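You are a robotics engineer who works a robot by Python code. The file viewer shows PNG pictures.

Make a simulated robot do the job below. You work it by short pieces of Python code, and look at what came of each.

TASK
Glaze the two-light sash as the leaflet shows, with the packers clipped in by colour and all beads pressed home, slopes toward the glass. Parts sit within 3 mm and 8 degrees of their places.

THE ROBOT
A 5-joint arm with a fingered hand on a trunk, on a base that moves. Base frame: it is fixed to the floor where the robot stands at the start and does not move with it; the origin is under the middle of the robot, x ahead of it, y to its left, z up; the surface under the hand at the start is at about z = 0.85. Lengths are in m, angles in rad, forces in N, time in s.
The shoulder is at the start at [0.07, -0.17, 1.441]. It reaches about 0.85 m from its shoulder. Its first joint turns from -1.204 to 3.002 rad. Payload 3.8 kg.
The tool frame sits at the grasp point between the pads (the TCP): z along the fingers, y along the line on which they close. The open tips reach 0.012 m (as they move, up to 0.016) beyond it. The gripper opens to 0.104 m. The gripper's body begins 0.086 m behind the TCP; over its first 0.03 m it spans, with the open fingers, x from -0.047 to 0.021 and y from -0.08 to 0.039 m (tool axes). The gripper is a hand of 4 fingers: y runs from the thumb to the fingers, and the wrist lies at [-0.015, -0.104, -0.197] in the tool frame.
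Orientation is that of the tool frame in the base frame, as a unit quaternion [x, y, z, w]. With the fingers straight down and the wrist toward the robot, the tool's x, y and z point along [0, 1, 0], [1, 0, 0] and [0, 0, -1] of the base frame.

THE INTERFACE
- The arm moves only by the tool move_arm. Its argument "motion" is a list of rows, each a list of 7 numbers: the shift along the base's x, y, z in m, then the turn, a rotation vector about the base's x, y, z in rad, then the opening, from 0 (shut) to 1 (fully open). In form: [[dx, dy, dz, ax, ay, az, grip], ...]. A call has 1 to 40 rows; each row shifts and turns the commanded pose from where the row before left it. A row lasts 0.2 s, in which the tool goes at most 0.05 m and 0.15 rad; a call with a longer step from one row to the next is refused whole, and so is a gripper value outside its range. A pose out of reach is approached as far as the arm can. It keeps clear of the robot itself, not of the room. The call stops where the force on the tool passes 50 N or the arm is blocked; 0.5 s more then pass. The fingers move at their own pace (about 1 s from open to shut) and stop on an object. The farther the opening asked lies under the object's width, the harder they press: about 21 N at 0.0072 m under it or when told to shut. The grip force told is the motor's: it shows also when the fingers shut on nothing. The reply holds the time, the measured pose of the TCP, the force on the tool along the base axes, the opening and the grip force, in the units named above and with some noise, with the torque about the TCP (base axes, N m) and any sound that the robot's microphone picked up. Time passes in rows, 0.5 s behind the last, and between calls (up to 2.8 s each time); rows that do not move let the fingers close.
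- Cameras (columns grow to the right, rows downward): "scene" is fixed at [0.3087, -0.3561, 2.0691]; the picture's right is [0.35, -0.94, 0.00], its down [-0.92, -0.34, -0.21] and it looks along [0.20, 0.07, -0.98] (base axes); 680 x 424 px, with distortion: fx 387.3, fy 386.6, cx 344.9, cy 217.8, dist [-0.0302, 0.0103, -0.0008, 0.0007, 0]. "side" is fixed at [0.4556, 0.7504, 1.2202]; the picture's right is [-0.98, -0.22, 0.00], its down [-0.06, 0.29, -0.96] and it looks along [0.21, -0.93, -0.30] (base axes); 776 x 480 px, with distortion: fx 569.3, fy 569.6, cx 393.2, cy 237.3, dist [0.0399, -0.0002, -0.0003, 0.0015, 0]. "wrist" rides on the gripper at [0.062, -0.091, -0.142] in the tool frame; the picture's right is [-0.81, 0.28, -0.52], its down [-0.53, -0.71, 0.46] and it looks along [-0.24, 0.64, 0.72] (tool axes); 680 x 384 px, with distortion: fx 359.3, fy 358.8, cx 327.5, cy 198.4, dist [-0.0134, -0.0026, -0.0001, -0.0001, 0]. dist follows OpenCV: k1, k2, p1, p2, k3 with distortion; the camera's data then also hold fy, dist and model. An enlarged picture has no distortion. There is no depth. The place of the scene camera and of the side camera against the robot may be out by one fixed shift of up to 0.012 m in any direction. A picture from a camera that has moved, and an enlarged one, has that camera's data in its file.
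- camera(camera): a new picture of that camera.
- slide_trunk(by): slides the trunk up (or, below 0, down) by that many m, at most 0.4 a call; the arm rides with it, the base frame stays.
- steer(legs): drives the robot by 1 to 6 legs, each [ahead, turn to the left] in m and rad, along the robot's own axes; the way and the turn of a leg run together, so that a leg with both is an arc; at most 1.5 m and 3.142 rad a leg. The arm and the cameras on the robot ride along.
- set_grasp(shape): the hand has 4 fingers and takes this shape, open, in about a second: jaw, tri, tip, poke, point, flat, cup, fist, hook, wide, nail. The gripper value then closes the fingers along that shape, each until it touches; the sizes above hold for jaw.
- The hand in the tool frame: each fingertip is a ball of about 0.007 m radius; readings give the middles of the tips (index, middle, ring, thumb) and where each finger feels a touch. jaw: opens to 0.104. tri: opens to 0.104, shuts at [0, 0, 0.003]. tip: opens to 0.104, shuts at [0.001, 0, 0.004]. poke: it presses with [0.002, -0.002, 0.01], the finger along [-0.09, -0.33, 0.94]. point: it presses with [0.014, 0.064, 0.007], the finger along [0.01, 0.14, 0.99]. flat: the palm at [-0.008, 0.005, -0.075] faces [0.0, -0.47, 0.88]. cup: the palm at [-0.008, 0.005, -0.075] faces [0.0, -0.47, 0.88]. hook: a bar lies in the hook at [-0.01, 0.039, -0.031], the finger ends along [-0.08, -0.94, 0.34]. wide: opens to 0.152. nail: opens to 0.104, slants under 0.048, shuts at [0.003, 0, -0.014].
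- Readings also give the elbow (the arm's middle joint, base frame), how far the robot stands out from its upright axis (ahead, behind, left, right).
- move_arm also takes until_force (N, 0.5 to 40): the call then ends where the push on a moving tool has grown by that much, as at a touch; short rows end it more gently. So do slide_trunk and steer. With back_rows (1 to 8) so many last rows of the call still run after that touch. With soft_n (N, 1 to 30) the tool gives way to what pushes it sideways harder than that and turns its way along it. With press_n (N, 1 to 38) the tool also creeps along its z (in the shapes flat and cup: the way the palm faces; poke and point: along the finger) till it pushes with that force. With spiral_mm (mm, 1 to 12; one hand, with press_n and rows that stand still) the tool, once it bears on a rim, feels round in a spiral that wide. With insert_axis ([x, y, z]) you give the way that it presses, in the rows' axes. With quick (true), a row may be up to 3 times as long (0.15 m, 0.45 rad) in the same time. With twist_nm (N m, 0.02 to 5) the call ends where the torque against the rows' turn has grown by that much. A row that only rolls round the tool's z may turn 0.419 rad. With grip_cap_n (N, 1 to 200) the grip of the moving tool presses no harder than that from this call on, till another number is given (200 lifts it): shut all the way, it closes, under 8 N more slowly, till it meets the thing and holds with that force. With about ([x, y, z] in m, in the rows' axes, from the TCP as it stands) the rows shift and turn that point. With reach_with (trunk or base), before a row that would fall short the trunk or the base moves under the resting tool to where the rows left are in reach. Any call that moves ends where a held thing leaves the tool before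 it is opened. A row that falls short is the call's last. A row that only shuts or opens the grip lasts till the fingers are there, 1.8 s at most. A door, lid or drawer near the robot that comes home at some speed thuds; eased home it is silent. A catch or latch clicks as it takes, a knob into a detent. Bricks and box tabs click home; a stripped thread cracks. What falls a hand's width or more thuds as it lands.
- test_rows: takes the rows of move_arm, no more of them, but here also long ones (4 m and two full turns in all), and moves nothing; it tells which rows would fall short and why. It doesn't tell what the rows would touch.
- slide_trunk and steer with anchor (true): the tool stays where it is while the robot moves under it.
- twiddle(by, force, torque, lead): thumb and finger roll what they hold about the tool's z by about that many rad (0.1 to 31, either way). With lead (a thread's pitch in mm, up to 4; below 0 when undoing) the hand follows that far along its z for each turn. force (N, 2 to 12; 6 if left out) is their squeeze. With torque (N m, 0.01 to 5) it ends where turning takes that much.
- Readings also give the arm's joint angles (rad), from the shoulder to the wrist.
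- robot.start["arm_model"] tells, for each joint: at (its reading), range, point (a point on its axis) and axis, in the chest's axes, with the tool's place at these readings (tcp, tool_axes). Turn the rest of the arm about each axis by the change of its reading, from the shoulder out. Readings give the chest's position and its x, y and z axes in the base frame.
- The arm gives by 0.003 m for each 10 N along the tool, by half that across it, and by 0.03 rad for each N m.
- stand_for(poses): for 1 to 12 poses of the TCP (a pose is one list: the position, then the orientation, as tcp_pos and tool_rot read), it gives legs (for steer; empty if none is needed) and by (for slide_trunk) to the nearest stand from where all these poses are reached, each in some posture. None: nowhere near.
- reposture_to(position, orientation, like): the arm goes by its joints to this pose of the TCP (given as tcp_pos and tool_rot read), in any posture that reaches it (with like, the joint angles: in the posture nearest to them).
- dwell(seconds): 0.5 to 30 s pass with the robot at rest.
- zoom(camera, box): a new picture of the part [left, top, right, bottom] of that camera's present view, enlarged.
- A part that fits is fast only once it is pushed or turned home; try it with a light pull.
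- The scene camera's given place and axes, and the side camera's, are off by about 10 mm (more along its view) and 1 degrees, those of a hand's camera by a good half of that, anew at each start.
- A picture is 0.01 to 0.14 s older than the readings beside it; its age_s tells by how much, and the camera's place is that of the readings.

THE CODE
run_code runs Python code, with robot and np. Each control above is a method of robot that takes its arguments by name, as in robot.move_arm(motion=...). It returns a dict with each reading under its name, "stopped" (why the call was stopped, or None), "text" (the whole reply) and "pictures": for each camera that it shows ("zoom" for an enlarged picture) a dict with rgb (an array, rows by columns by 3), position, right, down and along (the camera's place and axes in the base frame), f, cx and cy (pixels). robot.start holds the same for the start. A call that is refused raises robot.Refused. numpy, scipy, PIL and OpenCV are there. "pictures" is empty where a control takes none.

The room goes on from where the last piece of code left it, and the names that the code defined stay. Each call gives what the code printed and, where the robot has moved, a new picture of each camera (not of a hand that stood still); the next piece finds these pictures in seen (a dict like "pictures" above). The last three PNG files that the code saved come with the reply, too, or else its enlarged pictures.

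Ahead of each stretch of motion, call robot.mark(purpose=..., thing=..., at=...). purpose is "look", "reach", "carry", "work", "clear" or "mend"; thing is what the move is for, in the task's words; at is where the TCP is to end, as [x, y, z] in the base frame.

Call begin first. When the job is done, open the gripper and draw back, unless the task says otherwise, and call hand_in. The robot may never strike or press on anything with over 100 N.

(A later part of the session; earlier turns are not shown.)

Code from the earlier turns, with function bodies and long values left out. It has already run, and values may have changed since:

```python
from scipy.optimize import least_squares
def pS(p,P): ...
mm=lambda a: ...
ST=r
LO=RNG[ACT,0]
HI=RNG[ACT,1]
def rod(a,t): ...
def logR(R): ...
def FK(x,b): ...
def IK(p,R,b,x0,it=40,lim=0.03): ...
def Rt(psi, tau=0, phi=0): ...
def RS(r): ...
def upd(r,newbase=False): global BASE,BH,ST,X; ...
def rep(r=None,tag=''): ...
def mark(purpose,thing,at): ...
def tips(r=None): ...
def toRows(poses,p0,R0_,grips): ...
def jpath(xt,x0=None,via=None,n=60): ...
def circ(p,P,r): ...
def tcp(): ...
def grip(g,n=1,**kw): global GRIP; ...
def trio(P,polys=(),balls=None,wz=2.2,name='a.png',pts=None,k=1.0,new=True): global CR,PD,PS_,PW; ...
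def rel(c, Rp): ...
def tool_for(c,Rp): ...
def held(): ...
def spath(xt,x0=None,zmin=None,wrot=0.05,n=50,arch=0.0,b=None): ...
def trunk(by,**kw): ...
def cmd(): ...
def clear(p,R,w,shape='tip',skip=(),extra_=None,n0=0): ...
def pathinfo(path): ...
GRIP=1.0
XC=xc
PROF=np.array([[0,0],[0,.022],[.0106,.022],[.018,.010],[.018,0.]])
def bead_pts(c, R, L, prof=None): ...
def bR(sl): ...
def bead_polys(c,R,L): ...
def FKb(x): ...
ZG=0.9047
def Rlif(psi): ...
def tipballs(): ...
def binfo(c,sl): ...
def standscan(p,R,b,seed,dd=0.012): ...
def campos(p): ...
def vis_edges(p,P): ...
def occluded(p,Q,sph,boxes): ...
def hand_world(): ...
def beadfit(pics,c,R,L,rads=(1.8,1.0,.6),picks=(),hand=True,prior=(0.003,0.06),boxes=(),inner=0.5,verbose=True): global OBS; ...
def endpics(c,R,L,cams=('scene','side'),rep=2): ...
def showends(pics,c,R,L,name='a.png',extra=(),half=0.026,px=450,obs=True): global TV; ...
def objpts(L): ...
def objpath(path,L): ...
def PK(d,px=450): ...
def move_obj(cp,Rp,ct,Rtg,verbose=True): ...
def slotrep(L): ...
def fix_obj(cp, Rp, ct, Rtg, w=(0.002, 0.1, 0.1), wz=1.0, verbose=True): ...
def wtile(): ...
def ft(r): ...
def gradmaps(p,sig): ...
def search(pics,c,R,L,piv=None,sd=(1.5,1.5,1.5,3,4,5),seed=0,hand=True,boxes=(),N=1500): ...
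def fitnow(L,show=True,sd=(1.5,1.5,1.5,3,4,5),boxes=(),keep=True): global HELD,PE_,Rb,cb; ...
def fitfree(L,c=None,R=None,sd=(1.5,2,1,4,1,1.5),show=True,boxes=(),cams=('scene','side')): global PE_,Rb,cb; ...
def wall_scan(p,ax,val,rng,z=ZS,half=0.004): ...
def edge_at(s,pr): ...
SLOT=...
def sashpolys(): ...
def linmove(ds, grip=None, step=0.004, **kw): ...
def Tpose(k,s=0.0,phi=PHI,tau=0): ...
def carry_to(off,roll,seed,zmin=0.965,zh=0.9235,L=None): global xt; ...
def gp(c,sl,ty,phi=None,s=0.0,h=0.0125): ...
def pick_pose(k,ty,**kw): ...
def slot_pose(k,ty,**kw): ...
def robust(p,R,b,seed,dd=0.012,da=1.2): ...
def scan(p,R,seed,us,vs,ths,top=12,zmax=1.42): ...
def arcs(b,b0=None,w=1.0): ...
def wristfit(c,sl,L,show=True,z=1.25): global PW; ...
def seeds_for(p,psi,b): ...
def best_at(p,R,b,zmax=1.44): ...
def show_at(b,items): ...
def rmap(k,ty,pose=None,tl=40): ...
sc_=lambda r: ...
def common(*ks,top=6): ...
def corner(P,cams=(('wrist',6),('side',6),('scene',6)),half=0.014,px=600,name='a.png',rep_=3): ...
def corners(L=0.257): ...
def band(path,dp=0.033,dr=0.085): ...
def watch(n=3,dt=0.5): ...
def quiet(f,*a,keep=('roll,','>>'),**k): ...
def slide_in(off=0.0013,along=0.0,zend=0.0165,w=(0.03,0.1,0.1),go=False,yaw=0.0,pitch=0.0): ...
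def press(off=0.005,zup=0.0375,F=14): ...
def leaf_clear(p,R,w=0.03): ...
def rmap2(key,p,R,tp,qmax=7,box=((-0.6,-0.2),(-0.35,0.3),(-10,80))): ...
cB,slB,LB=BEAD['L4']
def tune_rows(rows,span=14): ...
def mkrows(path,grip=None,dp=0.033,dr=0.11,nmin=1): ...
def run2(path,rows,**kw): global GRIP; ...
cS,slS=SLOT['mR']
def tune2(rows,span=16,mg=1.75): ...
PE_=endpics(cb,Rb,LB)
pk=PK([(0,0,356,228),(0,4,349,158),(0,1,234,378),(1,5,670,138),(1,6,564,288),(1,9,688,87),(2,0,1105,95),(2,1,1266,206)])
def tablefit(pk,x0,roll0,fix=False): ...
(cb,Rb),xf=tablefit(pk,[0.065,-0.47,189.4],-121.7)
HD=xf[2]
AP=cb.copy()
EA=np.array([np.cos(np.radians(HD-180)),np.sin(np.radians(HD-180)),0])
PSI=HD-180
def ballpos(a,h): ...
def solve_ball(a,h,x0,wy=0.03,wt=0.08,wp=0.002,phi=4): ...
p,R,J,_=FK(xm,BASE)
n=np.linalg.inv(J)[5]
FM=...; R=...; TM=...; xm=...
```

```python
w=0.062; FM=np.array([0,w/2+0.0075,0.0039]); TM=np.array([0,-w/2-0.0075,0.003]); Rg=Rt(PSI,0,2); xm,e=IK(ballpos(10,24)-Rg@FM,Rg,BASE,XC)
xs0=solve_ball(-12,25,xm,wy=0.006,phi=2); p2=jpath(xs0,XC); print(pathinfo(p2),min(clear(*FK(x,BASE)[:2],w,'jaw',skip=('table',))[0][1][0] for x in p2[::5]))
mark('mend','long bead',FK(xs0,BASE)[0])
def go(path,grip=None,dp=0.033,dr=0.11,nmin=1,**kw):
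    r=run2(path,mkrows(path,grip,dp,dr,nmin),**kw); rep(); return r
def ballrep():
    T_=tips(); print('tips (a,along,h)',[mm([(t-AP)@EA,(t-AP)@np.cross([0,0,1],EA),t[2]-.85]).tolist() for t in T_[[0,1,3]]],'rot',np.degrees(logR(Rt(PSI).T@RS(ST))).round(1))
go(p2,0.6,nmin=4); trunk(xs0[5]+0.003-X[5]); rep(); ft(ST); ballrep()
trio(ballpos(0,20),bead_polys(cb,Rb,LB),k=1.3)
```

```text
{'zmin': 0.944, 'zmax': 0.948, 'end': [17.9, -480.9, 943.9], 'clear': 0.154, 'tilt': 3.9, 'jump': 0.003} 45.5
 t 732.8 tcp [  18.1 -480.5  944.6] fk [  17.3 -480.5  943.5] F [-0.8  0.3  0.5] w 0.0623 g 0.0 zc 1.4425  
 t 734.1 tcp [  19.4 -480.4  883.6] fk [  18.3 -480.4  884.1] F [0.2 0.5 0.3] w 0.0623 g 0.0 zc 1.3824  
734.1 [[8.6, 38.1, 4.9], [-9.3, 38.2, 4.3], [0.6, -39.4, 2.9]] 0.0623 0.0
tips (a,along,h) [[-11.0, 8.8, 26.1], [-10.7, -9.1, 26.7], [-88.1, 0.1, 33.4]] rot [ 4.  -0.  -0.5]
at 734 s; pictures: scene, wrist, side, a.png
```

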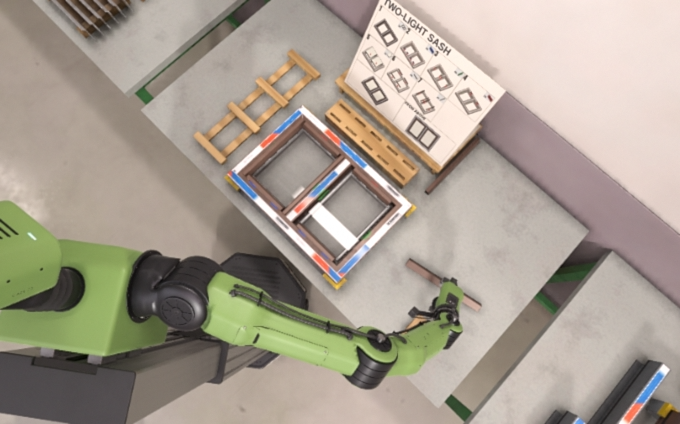

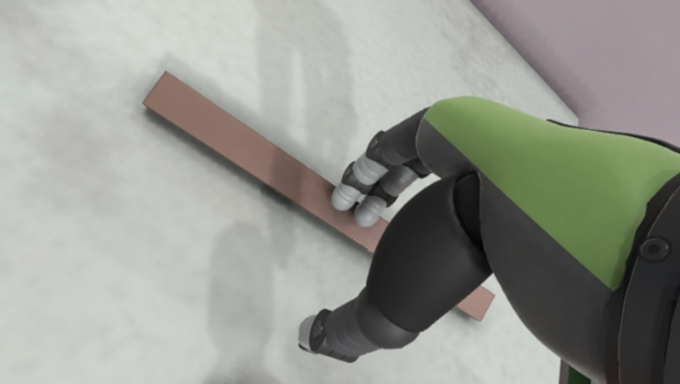

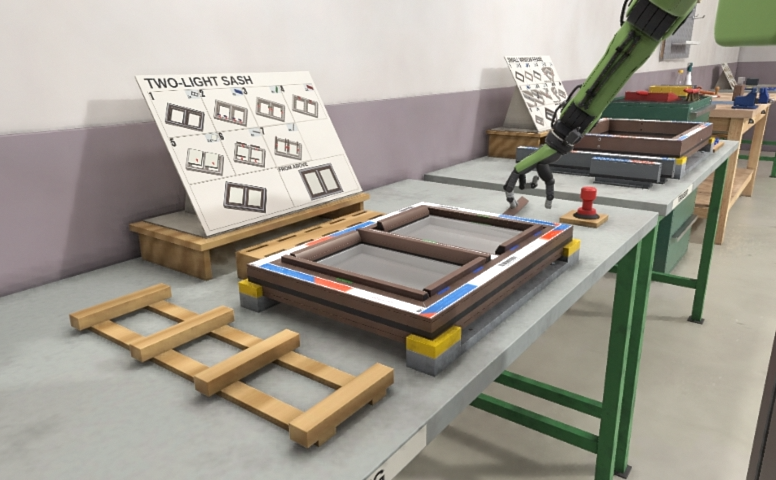

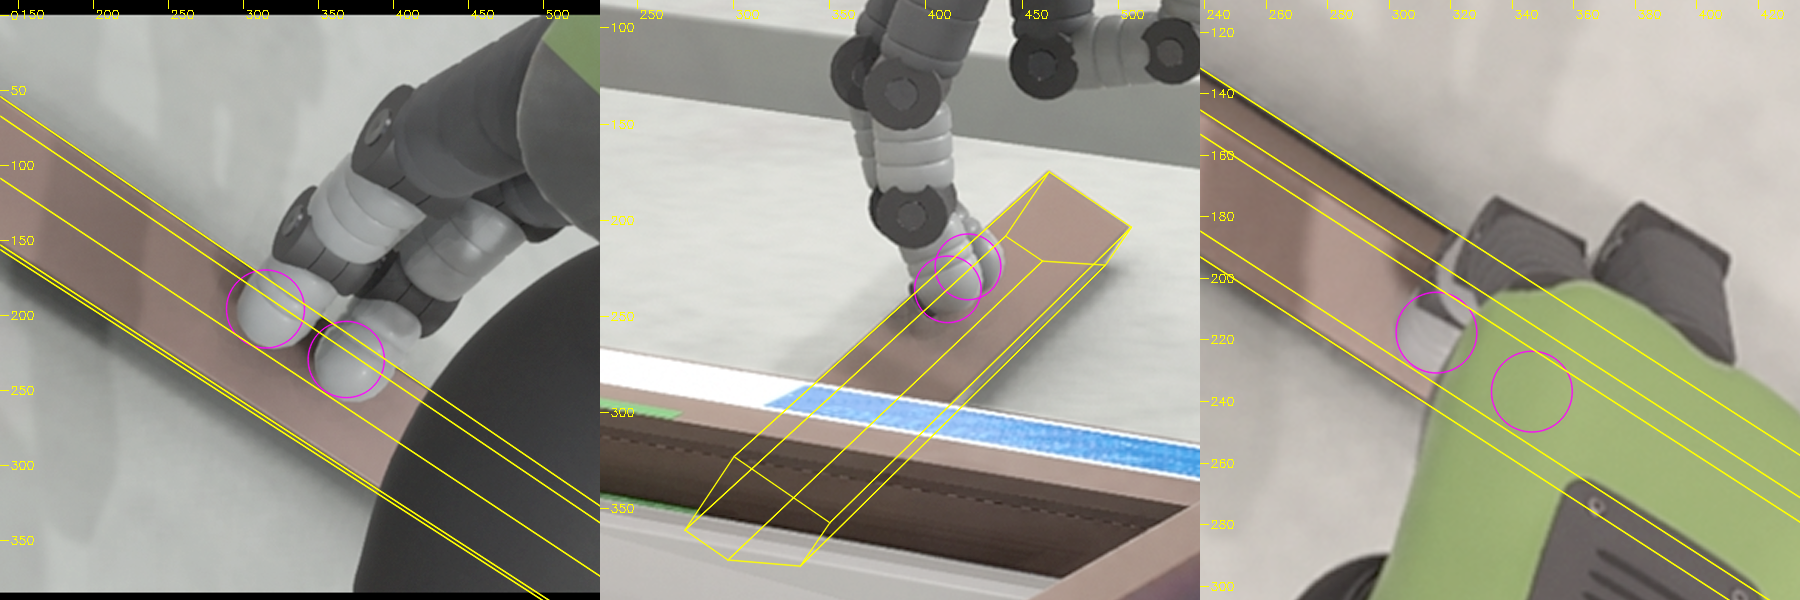

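```python
def dragpath(pts,n=4):
    p,R=cmd(); b=p+R@FM; cur=np.array([(b-AP)@EA*1000,(b[2]-.85)*1000]); xs=[XC.copy()]; print('from',cur.round(1))
    for q in pts:
        for t in np.linspace(0,1,n+1)[1:]: xs.append(solve_ball(*(cur+(np.array(q)-cur)*t),xs[-1],wy=0.006,phi=2))
        cur=np.array(q,float)
    return np.array(xs)
pp=dragpath([(-5,24.2),(6,23.6)]); go(pp,dp=0.003,dr=0.03); ft(ST); ballrep()
trio(ballpos(5,18),[],k=1.3)
```

```text
from [-11.8  27.4]
 t 736.1 tcp [  35.1 -478.4  877.6] fk [  34.2 -478.6  876.5] F [-0.4  0.2  4.6] w 0.0631 g 0.0 zc 1.3828  {'touch': [None, [-0.0119, 0.037, 0.0117], None, None]}
736.1 [[8.6, 38.1, 4.9], [-7.8, 38.5, 3.2], [0.6, -39.4, 2.9]] 0.0631 0.0
tips (a,along,h) [[5.5, 7.4, 24.1], [5.8, -9.0, 25.8], [-72.0, -0.4, 23.3]] rot [-2.1  0.1  0.2]
at 736 s; pictures: scene, wrist, side, a.png
```

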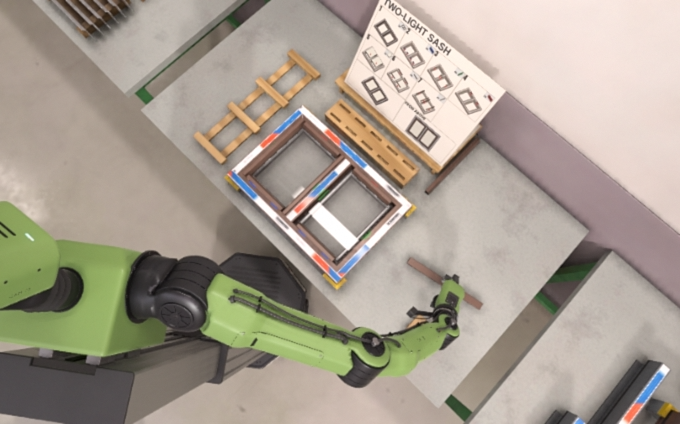

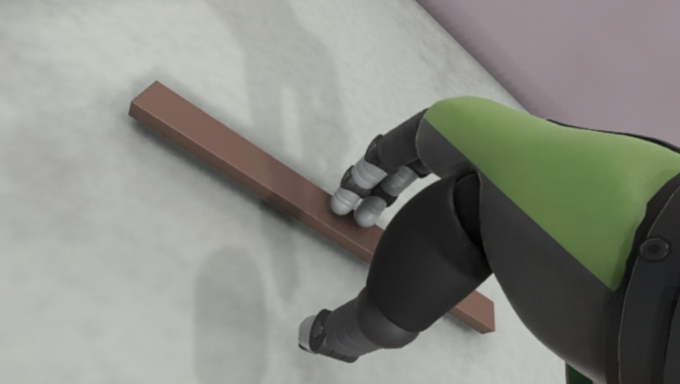

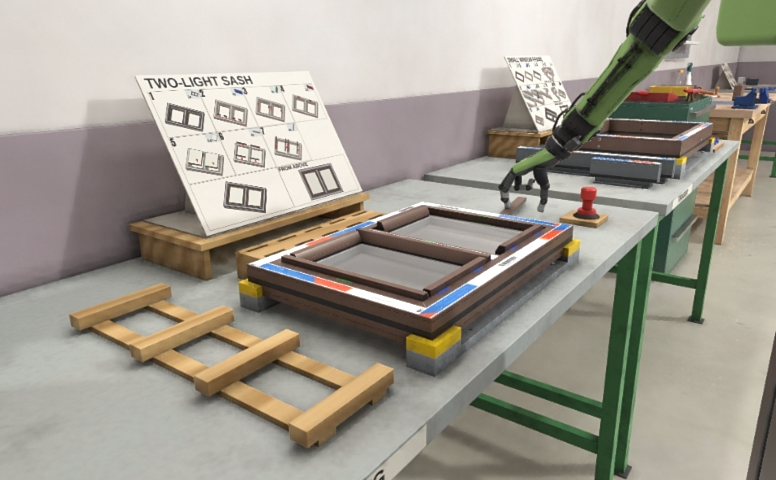

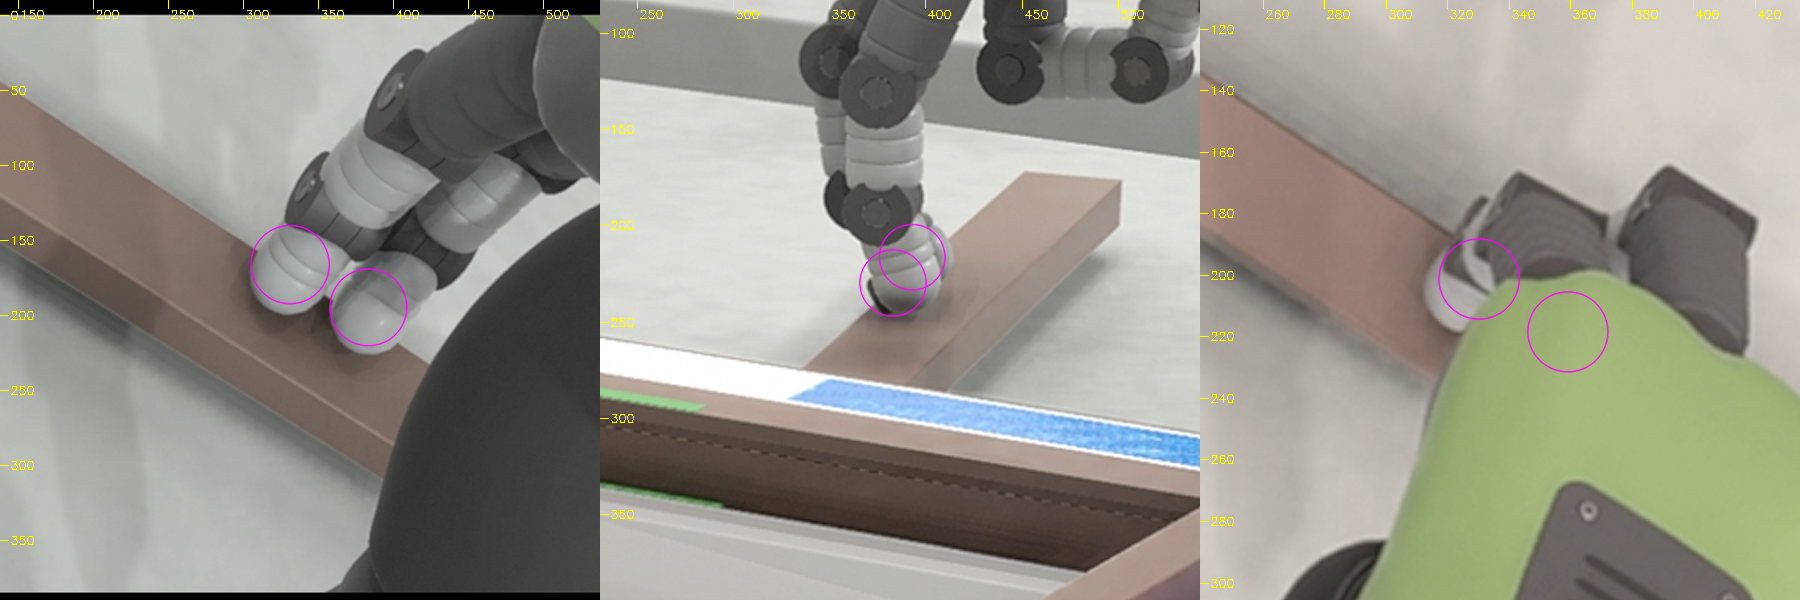

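```python
pp=dragpath([(14,23.8),(24,23),(29,24),(37,30)]); go(pp,dp=0.0035,dr=0.03); ft(ST); ballrep()
trio(ballpos(18,14),[],k=1.3)
```

```text
from [ 6.  23.6]
 t 738.7 tcp [  65.2 -471.9  876.3] fk [  65.8 -470.9  877.8] F [-0.1 -0.5  0.3] w 0.0642 g 0.1 zc 1.3808  
738.7 [[9.3, 38.8, 4.3], [-8.5, 39.1, 4.5], [0.6, -39.4, 2.9]] 0.0642 0.1
tips (a,along,h) [[37.2, 8.4, 27.3], [37.3, -9.4, 27.1], [-40.6, 0.8, 18.1]] rot [-7.8 -0.   0.8]
at 739 s; pictures: scene, wrist, side, a.png
```

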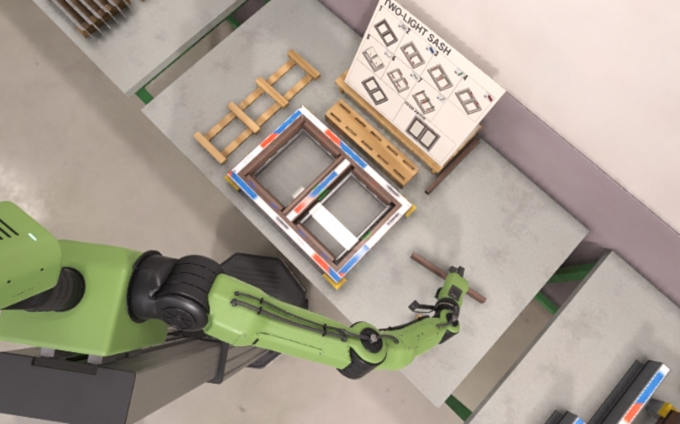

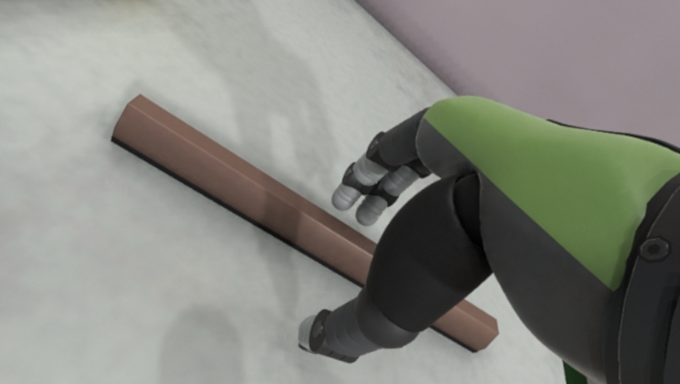

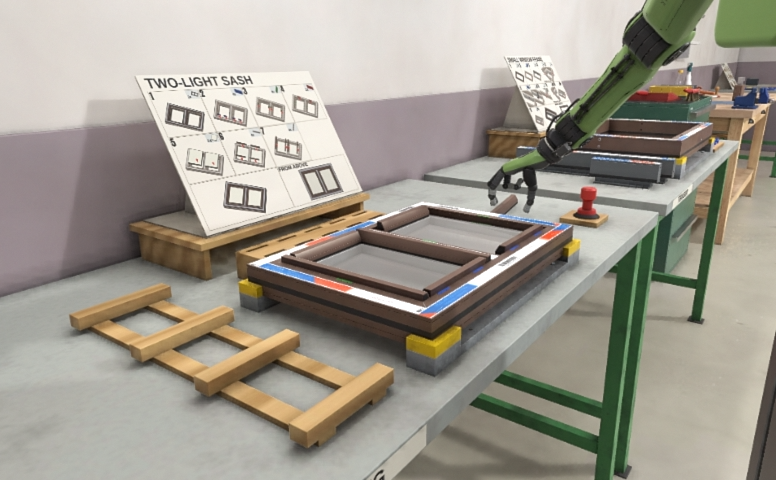

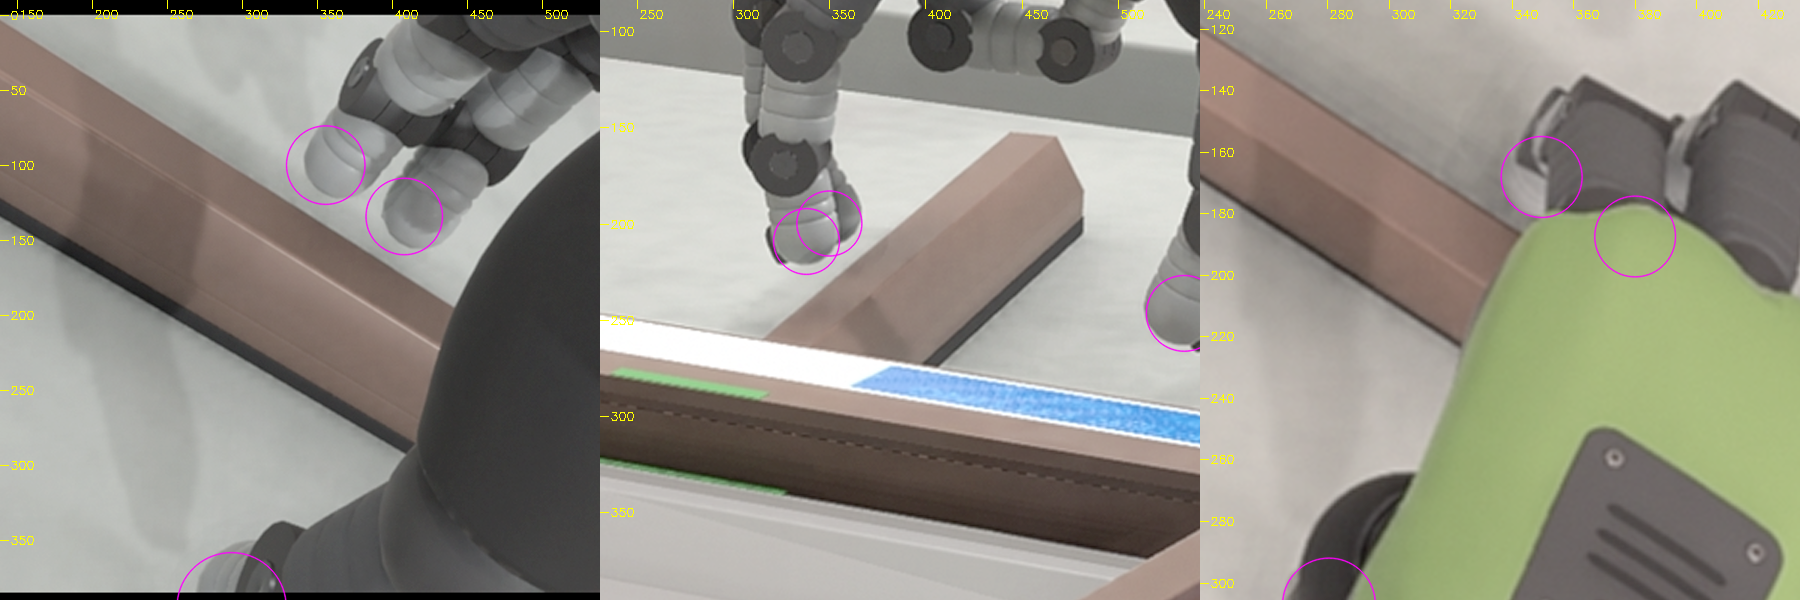

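```python
PROF[3,1]=0.0091
c0=np.r_[AP[:2],0.85]+EA*0.027; R0_=bR(HD)
PE_=endpics(c0,R0_,LB); PE_=PE_[:3]
cb,Rb=search(PE_,c0,R0_,LB,piv=c0,sd=(2,3,.2,.3,.05,1.5),N=800); cb,Rb=beadfit(PE_,cb,Rb,LB,rads=(1.0,.6),prior=(0.003,0.004)); hd=np.degrees(np.arctan2(Rb[1,0],Rb[0,0]))+90
print(mm(cb),hd,np.degrees(logR(bR(hd).T@Rb)).round(2)); showends(PE_,cb,Rb,LB)
cB=np.r_[cb[:2],0.85]; slB=hd; xw=wristfit(cB,slB,LB,show=False,z=1.0); binfo(cB,slB)
```

```text
search 0.871 [-0.5 -1.6  0. ] [-0.   0.  -0.1]
fit n 303 med 0.1 c [  95.2 -466.2  850.2] shift [-0.   0.1  0.2] turn(bead axes) [0.1  0.   0.11]
[  95.2 -466.2  850.2] 190.83314819669135 [ 0.08  0.   -0.  ]
wrist fit along,across [-2.7 -0.9] yaw -0.15
tips in bead frame [[8.8, -8.6, 27.3], [-9.0, -8.7, 27.1], [1.2, 69.2, 18.1]] tcp [ 0.5 30.2 27.1]
at 739 s; pictures: a.png
```

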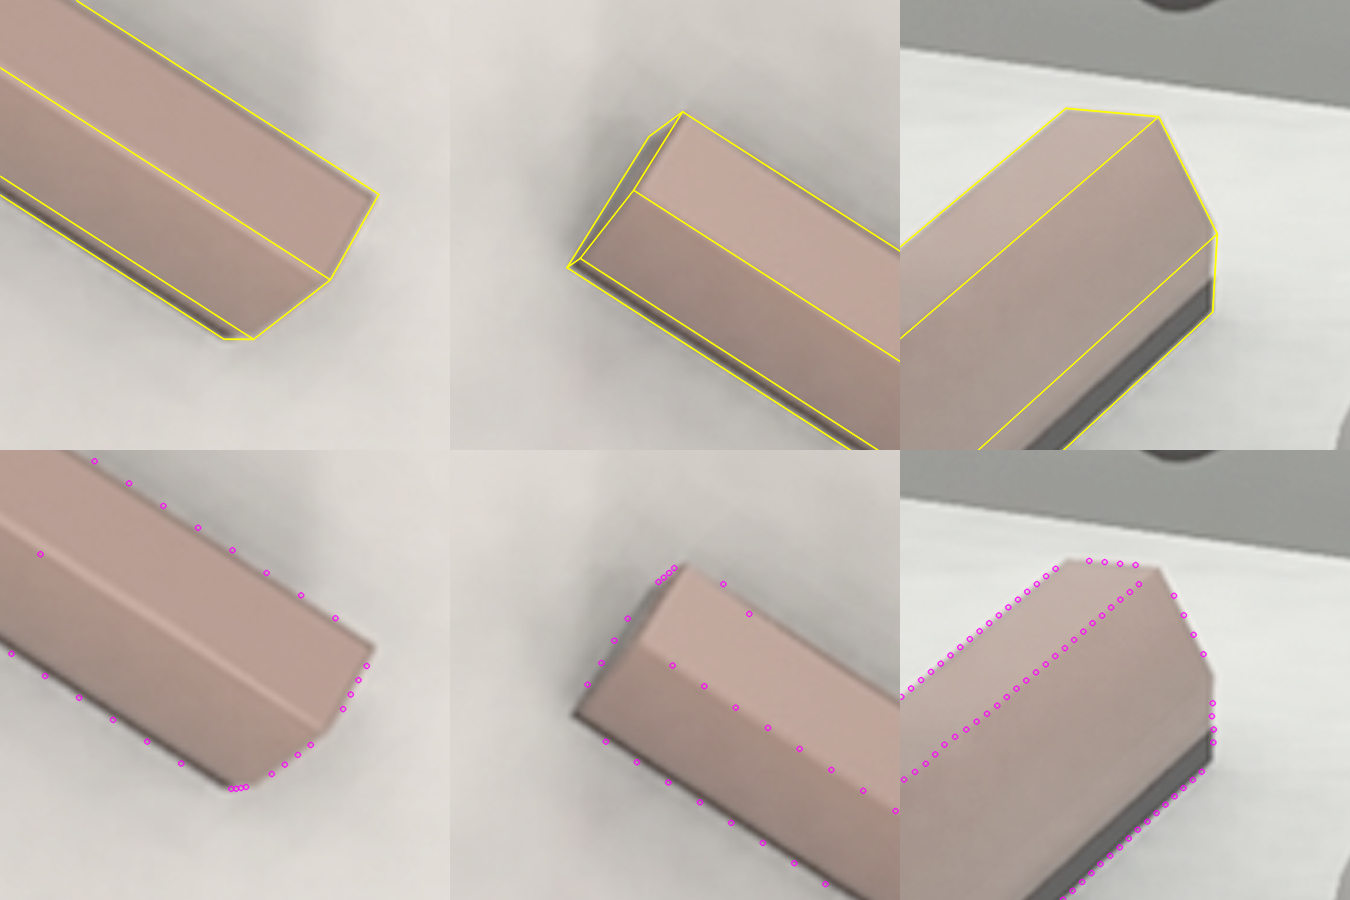

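```python
PROF[3,1]=0.010
p,R=gp(cB,slB,'T',phi=-1.0,s=-0.001); p=p-bR(slB)@[0,0.003,0]; xt=standscan(p,R,[BASE[0],BASE[1],np.degrees(BASE[2])],XC)
p2=jpath(xt,XC); print(pathinfo(p2))
for x in p2[::10]:
    pp_,R_=FK(x,BASE)[:2]; print(mm((pp_+R_@FM-cB)@bR(slB)),mm((pp_+R_@TM-cB)@bR(slB)))
```

```text
[-0.516  0.001 36.899] [-0.93  1.35  0.84  0.47  1.72  1.31] [(1.309, 1.3), (1.322, 1.2), (1.296, 1.3), (1.3, 1.4), (1.316, 1.2)]
{'zmin': 0.878, 'zmax': 0.935, 'end': [89.5, -468.3, 935.3], 'clear': 0.074, 'tilt': 8.0, 'jump': 0.005}
[ 0.3 -8.6 29.7] [ 1.4 67.8 19.8]
[ -4.1 -12.2  41.3] [-3.2 64.4 33.2]
[ -6.7 -16.1  51.8] [-6.  60.6 45.6]
[ -7.6 -20.3  61.2] [-7.1 56.6 56.9]
[ -6.8 -24.5  69.3] [-6.5 52.4 67.1]
[ -4.4 -28.8  76. ] [-4.3 48.2 76.1]
at 739 s; pictures: none, as the robot has not moved
```

```python
mark('reach','long bead',p); rows=mkrows(p2,0.36,0.018,0.05,5); rows[0][6]=rows[1][6]=rows[2][6]=0.6; print(len(rows))
run2(p2,rows); rep(); trunk(0.8875-tcp()[2]); rep(); binfo(cB,slB)
xw=wristfit(cB,slB,LB,z=1.0); print(np.degrees(logR(R.T@RS(ST))).round(2))
```

```text
5
 t 740.2 tcp [  89.6 -469.4  934.5] fk [  88.9 -468.2  934.8] F [ 0.2 -0.7  0.3] w 0.0378 g 0.1 zc 1.3838  
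 t 741.4 tcp [  88.9 -468.6  888.6] fk [  88.8 -468.8  888.1] F [-0.7 -0.1  0.8] w 0.0365 g 0.1 zc 1.3368  
tips in bead frame [[7.5, -18.7, 34.3], [-8.8, -19.4, 34.9], [-1.4, 32.6, 36.2]] tcp [-1.2  6.7 38.4]
wrist fit along,across [-1.9 -1.6] yaw -0.01
[-0.28 -0.16  0.21]
at 741 s; pictures: scene, wrist, side, a.png
```

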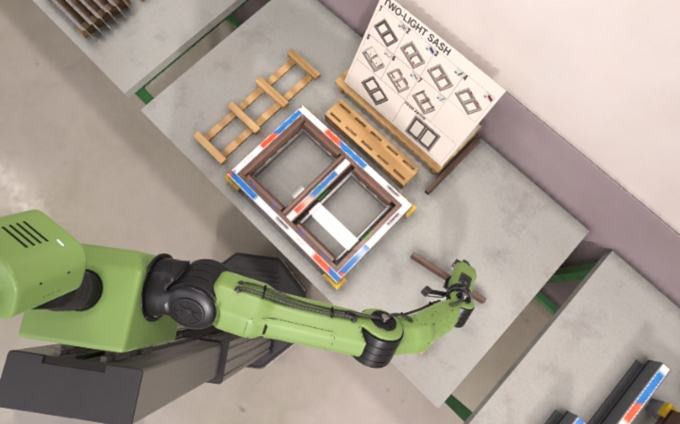

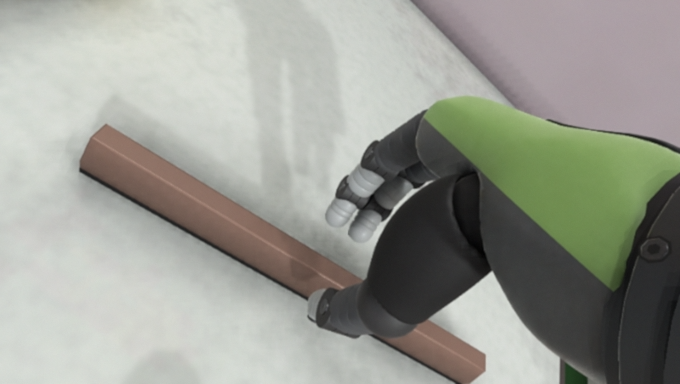

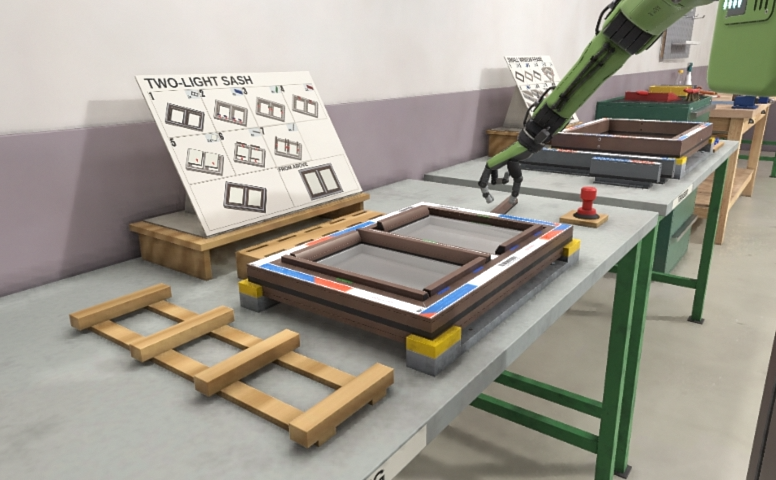

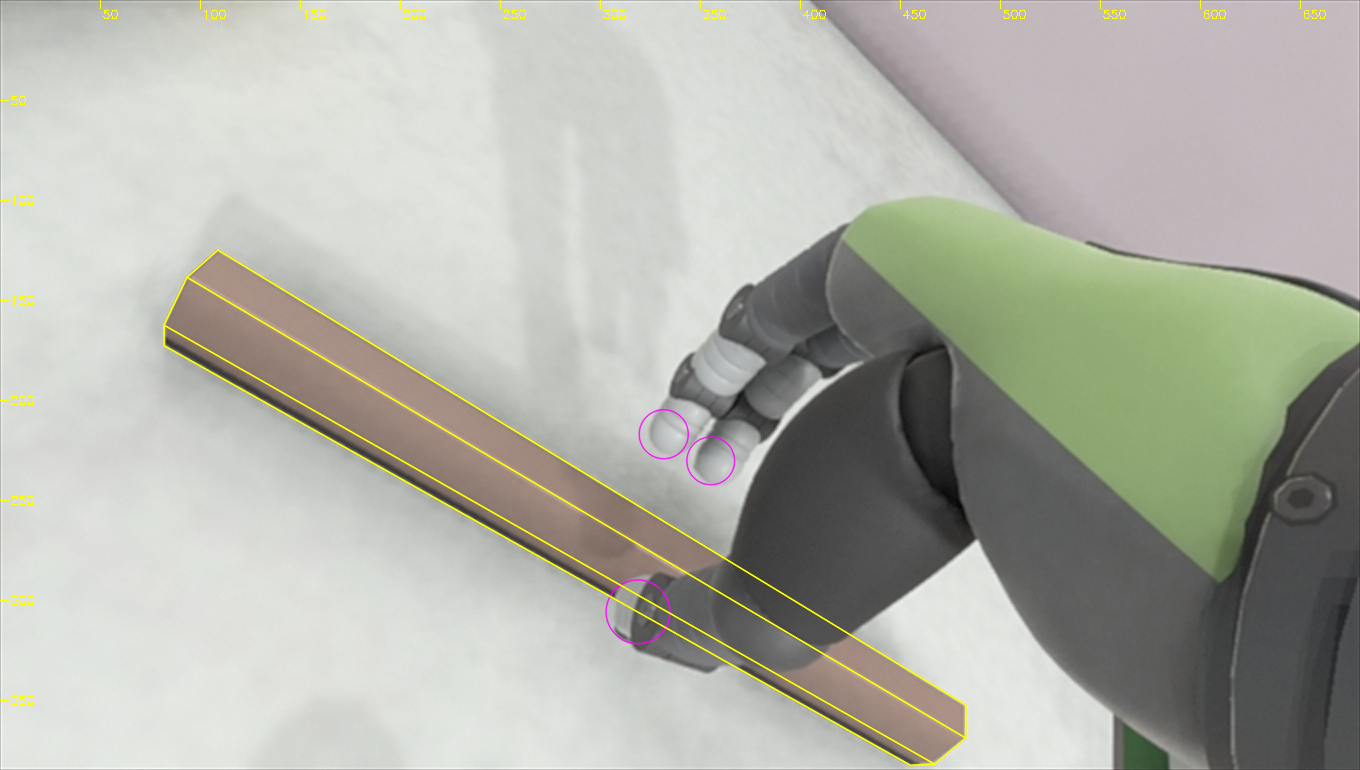

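```python
r=trunk(0.8590-tcp()[2],until_force=3); rep(); binfo(cB,slB); ft(r)
```

```text
t 743.8 tcp [  91.4 -469.5  861.2] fk [  89.4 -468.5  861.1] F [0.2 0.1 1.4] w 0.0371 g 0.1 zc 1.3092 the force on the tool changed by as much as was asked; the commanded pose is now the measured one {'touch': [[0.0135, 0.0258, 0.012], None, None, None]}
tips in bead frame [[5.8, -21.0, 7.7], [-10.8, -21.8, 7.2], [-2.8, 30.3, 8.8]] tcp [-1.9  5.2 11.2]
743.8 [[8.5, 25.4, 3.2], [-8.1, 26.3, 3.7], [-0.3, -25.9, 2.7]] 0.0371 0.1
at 744 s; pictures: scene, wrist, side
```

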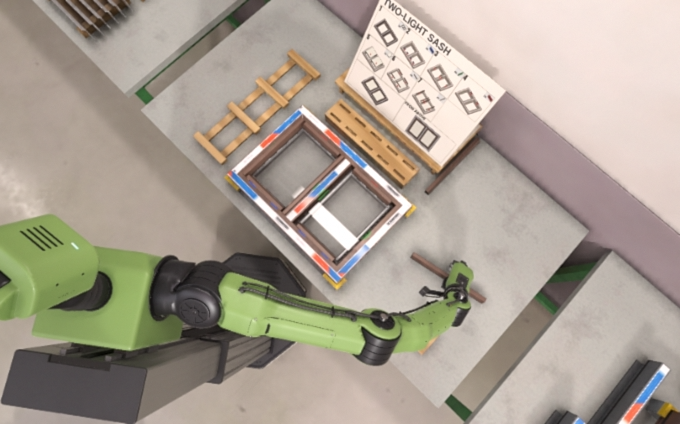

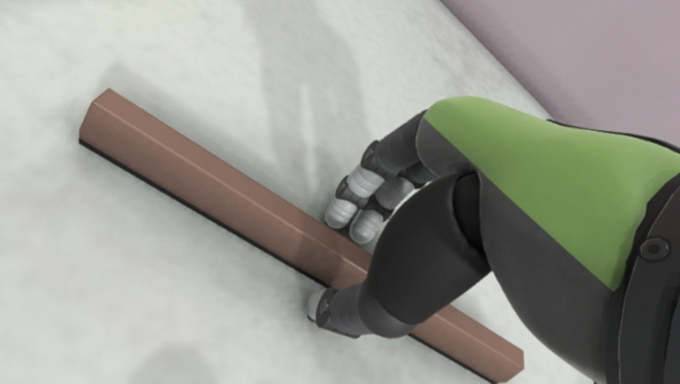

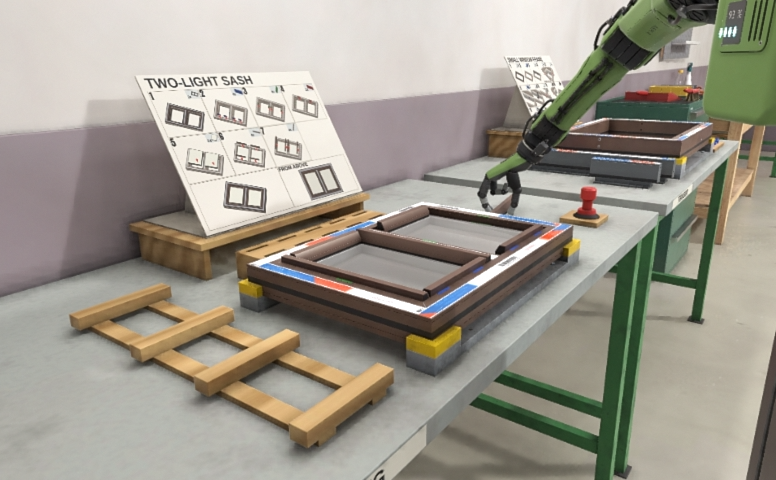

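```python
r=grip(0,n=7,grip_cap_n=6); rep(); ft(r); binfo(cB,slB)
HELD=rel(cB,bR(slB)); mark('carry','long bead',tool_for(cS+bR(slS)@[0,-0.002,0.014],bR(slS))[0])
def heldfit(n=4,sd=(1.5,1.5,1.5,4,1,2)):
    global PE_,cb,Rb,HELD
    cb,Rb=held(); PE_=endpics(cb,Rb,LB)[:n]; cb,Rb=search(PE_,cb,Rb,LB,sd=sd); cb,Rb=beadfit(PE_,cb,Rb,LB,rads=(1.0,.6)); HELD=rel(cb,Rb); showends(PE_,cb,Rb,LB)
    hd=np.degrees(np.arctan2(Rb[1,0],Rb[0,0]))+90; print('c',mm(cb),'heading',round(hd,2),'roll,pitch',np.degrees(logR(bR(hd).T@Rb)).round(2)[:2],'tips',mm((tips()[[0,1,3]]-cb)@Rb).tolist())
trunk(0.03); rep(); ft(ST); quiet(heldfit,3)
```

```text
t 746.0 tcp [  91.  -469.4  861.6] fk [  90.3 -468.2  862.2] F [-0.4  0.6  2. ] w 0.0115 g 5.9 zc 1.3095  {'touch': [[0.0084, 0.0108, 0.0077], [-0.0078, 0.0094, 0.0037], None, [-0.0005, -0.0092, 0.0029]]}
746.0 [[8.4, 13.4, 4.4], [-7.7, 14.2, 3.8], [-1.2, -14.8, 2.6]] 0.0115 5.9
tips in bead frame [[6.0, -8.6, 7.0], [-10.1, -9.4, 7.6], [-3.5, 19.6, 9.2]] tcp [-1.7  5.  11.9]
 t 747.1 tcp [  89.8 -468.8  891.5] fk [  88.8 -468.3  892.5] F [ 0.5 -0.2 -0.3] w 0.0114 g 5.6 zc 1.3413  {'touch': [[0.0088, 0.0086, 0.0033], [-0.008, 0.009, 0.0041], None, [-0.0003, -0.0091, 0.0029]]}
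747.1 [[8.3, 14.2, 4.6], [-7.7, 14.2, 3.8], [-1.2, -14.8, 2.6]] 0.0114 5.6
c [  97.1 -465.4  879.4] heading 191.03 roll,pitch [1.51 1.38] tips [[6.0, -6.2, 7.6], [-10.0, -6.0, 8.0], [-3.3, 22.9, 9.0]]
at 747 s; pictures: scene, wrist, side, a.png
```

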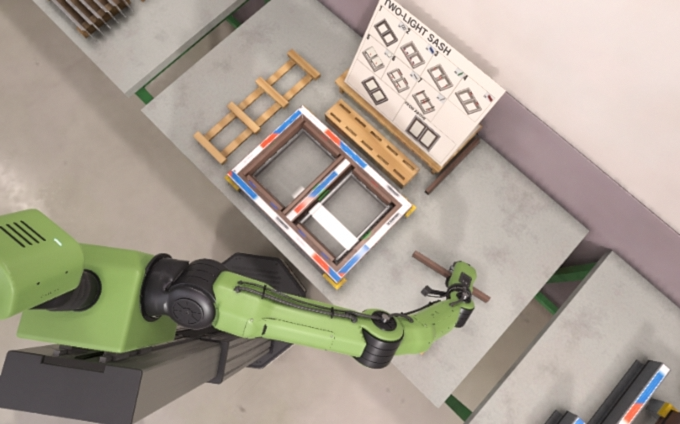

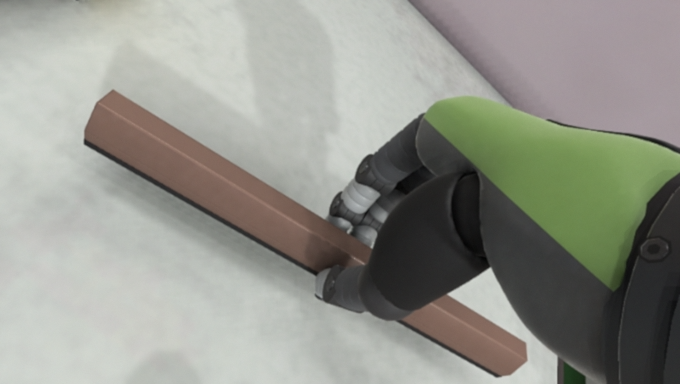

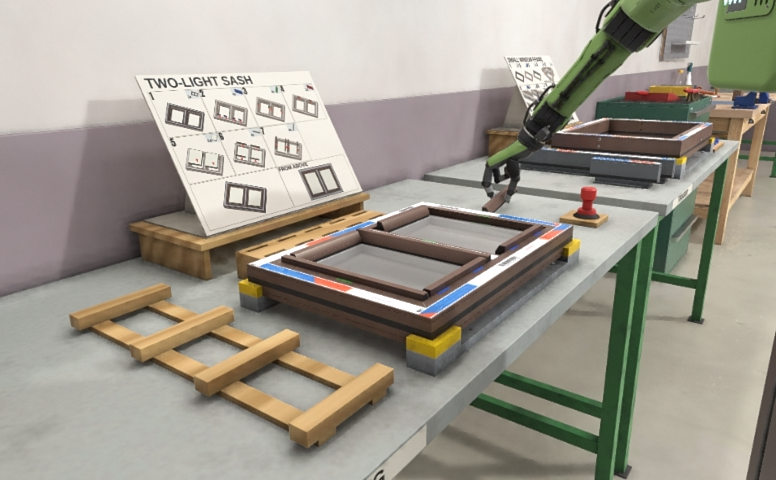

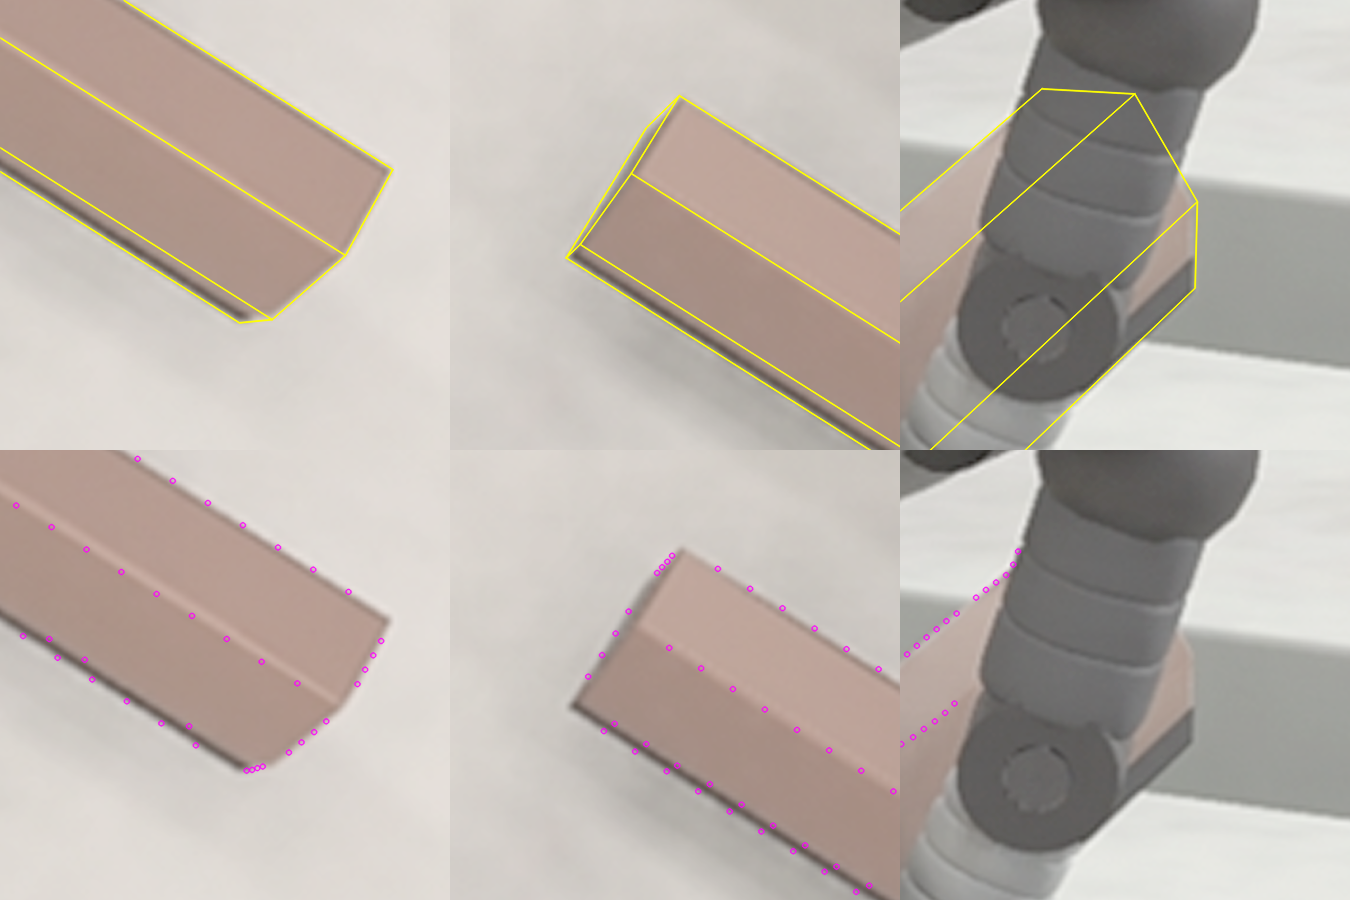

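```python
def easerows(path,n,ramp=5,grip=None):
    F=[FK(x,BASE)[:2] for x in path]; s=np.r_[0,np.cumsum([max(np.linalg.norm(b[0]-a[0])/0.033,np.linalg.norm(logR(b[1]@a[1].T))/0.085) for a,b in zip(F[:-1],F[1:])])]
    v=np.minimum(1,np.minimum(np.arange(n)+.6,n-np.arange(n)-.4)/ramp); u=np.cumsum(v)/v.sum()*s[-1]
    xs=np.array([np.interp(u,s,path[:,k]) for k in range(6)]).T
    rows=toRows([FK(x,BASE)[:2] for x in xs],*F[0],[GRIP if grip is None else grip]*n); a=np.array(rows); print('rows',n,'max step',np.linalg.norm(a[:,:3],axis=1).max().round(4),np.linalg.norm(a[:,3:6],axis=1).max().round(3)); return rows
pT,RT=tool_for(cS+bR(slS)@[0,-0.003,0.027],bR(slS)); xt=standscan(pT,RT,[BASE[0],BASE[1],np.degrees(BASE[2])],[-0.87,1.96,1.9,0.26,1.21,1.29])
for zc in (1.395,1.41):
    x0=XC.copy(); x0[5]=zc
    for pp in (jpath(xt,x0),spath(xt,x0,zmin=0.965,arch=0.01)):
        print(zc,pathinfo(pp),objpath(pp,LB)); print(np.array([np.r_[FK(x,BASE)[0],objpath([x],LB)] for x in pp[::8]]).round(3).tolist())
```

```text
[-0.516  0.001 36.9  ] [-0.89  1.99  1.89  0.26  1.26  1.31] [(1.306, 1.1), (1.313, 1.0), (1.299, 1.1), (1.317, 1.0), (1.295, 1.2)]
1.395 {'zmin': 0.947, 'zmax': 1.033, 'end': [2.6, -19.8, 1032.5], 'clear': 0.16, 'tilt': 1.5, 'jump': 0.018} [0.931 0.029]
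[[0.089, -0.468, 0.947, 0.931, 0.08], [0.118, -0.397, 0.957, 0.942, 0.04], [0.133, -0.325, 0.968, 0.954, 0.036], [0.134, -0.254, 0.98, 0.966, 0.045], [0.122, -0.188, 0.992, 0.978, 0.052], [0.098, -0.127, 1.005, 0.99, 0.065], [0.064, -0.075, 1.016, 1.003, 0.077], [0.021, -0.033, 1.028, 1.015, 0.088]]
1.395 {'zmin': 0.947, 'zmax': 1.033, 'end': [2.6, -19.8, 1032.5], 'clear': 0.16, 'tilt': 10.8, 'jump': 0.041} [0.931 0.022]
[[0.089, -0.468, 0.947, 0.931, 0.08], [0.093, -0.404, 0.972, 0.948, 0.068], [0.081, -0.328, 0.969, 0.937, 0.058], [0.067, -0.248, 0.965, 0.933, 0.035], [0.05, -0.17, 0.969, 0.943, 0.023], [0.026, -0.098, 0.986, 0.967, 0.042], [0.005, -0.029, 1.025, 1.012, 0.084]]
1.41 {'zmin': 0.962, 'zmax': 1.048, 'end': [2.6, -19.8, 1047.5], 'clear': 0.169, 'tilt': 1.5, 'jump': 0.018} [0.946 0.044]
[[0.089, -0.468, 0.962, 0.946, 0.095], [0.118, -0.397, 0.972, 0.957, 0.051], [0.133, -0.325, 0.983, 0.969, 0.051], [0.134, -0.254, 0.995, 0.981, 0.058], [0.122, -0.188, 1.007, 0.993, 0.067], [0.098, -0.127, 1.02, 1.005, 0.08], [0.064, -0.075, 1.031, 1.018, 0.092], [0.021, -0.033, 1.043, 1.03, 0.103]]
1.41 {'zmin': 0.962, 'zmax': 1.048, 'end': [2.6, -19.8, 1047.5], 'clear': 0.175, 'tilt': 7.8, 'jump': 0.03} [0.938 0.029]
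[[0.089, -0.468, 0.962, 0.946, 0.095], [0.086, -0.4, 0.966, 0.946, 0.058], [0.077, -0.325, 0.965, 0.94, 0.048], [0.063, -0.248, 0.965, 0.939, 0.035], [0.044, -0.172, 0.974, 0.952, 0.03], [0.024, -0.098, 0.997, 0.981, 0.055], [0.005, -0.028, 1.041, 1.028, 0.1]]
at 747 s; pictures: none, as the robot has not moved
```

```python
for zc in (1.385,1.40,1.41):
    x0=XC.copy(); x0[5]=zc
    path=jpath(xt,x0); print(zc,pathinfo(path))
    zs=[]
    for x in path[::6]:
        p,R=FK(x,BASE)[:2]; c=p+R@HELD[0]; Rb_=R@HELD[1]; P=bead_pts(c,Rb_,LB); zs.append((mm(c).tolist(),round(P[:,2].min(),4)))
    print(zs)
print(ZG, SLOT)
```

```text
1.385 {'zmin': 0.937, 'zmax': 1.023, 'end': [2.6, -19.8, 1022.5], 'clear': 0.15, 'tilt': 1.5, 'jump': 0.018}
[([97.0, -465.3, 924.1], np.float64(0.9209)), ([119.3, -410.5, 931.6], np.float64(0.9292)), ([133.7, -355.2, 939.9], np.float64(0.938)), ([140.2, -300.3, 948.8], np.float64(0.9471)), ([139.0, -246.8, 957.9], np.float64(0.9562)), ([130.2, -195.8, 967.1], np.float64(0.9653)), ([114.4, -148.2, 976.2], np.float64(0.9743)), ([92.2, -104.9, 985.2], np.float64(0.9834)), ([64.2, -66.5, 994.1], np.float64(0.9926)), ([31.3, -33.8, 1002.9], np.float64(1.002))]
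1.4 {'zmin': 0.952, 'zmax': 1.038, 'end': [2.6, -19.8, 1037.5], 'clear': 0.164, 'tilt': 1.5, 'jump': 0.018}
[([97.0, -465.3, 939.1], np.float64(0.9359)), ([119.3, -410.5, 946.6], np.float64(0.9442)), ([133.7, -355.2, 954.9], np.float64(0.953)), ([140.2, -300.3, 963.8], np.float64(0.9621)), ([139.0, -246.8, 972.9], np.float64(0.9712)), ([130.2, -195.8, 982.1], np.float64(0.9803)), ([114.4, -148.2, 991.2], np.float64(0.9893)), ([92.2, -104.9, 1000.2], np.float64(0.9984)), ([64.2, -66.5, 1009.1], np.float64(1.0076)), ([31.3, -33.8, 1017.9], np.float64(1.017))]
1.41 {'zmin': 0.962, 'zmax': 1.048, 'end': [2.6, -19.8, 1047.5], 'clear': 0.169, 'tilt': 1.5, 'jump': 0.018}
[([97.0, -465.3, 949.1], np.float64(0.9459)), ([119.3, -410.5, 956.6], np.float64(0.9542)), ([133.7, -355.2, 964.9], np.float64(0.963)), ([140.2, -300.3, 973.8], np.float64(0.9721)), ([139.0, -246.8, 982.9], np.float64(0.9812)), ([130.2, -195.8, 992.1], np.float64(0.9903)), ([114.4, -148.2, 1001.2], np.float64(0.9993)), ([92.2, -104.9, 1010.2], np.float64(1.0084)), ([64.2, -66.5, 1019.1], np.float64(1.0176)), ([31.3, -33.8, 1027.9], np.float64(1.027))]
0.9047 {'nL': (array([-0.1285,  0.1104,  0.9047]), 0), 'nR': (array([-0.1285, -0.1089,  0.9047]), 0), 'fL': (array([0.1299, 0.1104, 0.9047]), 180), 'fR': (array([ 0.1299, -0.1089,  0.9047]), 180), 'sL': (array([0.0007, 0.2051, 0.9047]), -90), 'mL': (array([0.0007, 0.0158, 0.9047]), 90), 'mR': (array([ 0.0007, -0.0142,  0.9047]), -90), 'sR': (array([ 0.0007, -0.2035,  0.9047]), 90)}
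at 747 s; pictures: none, as the robot has not moved
```

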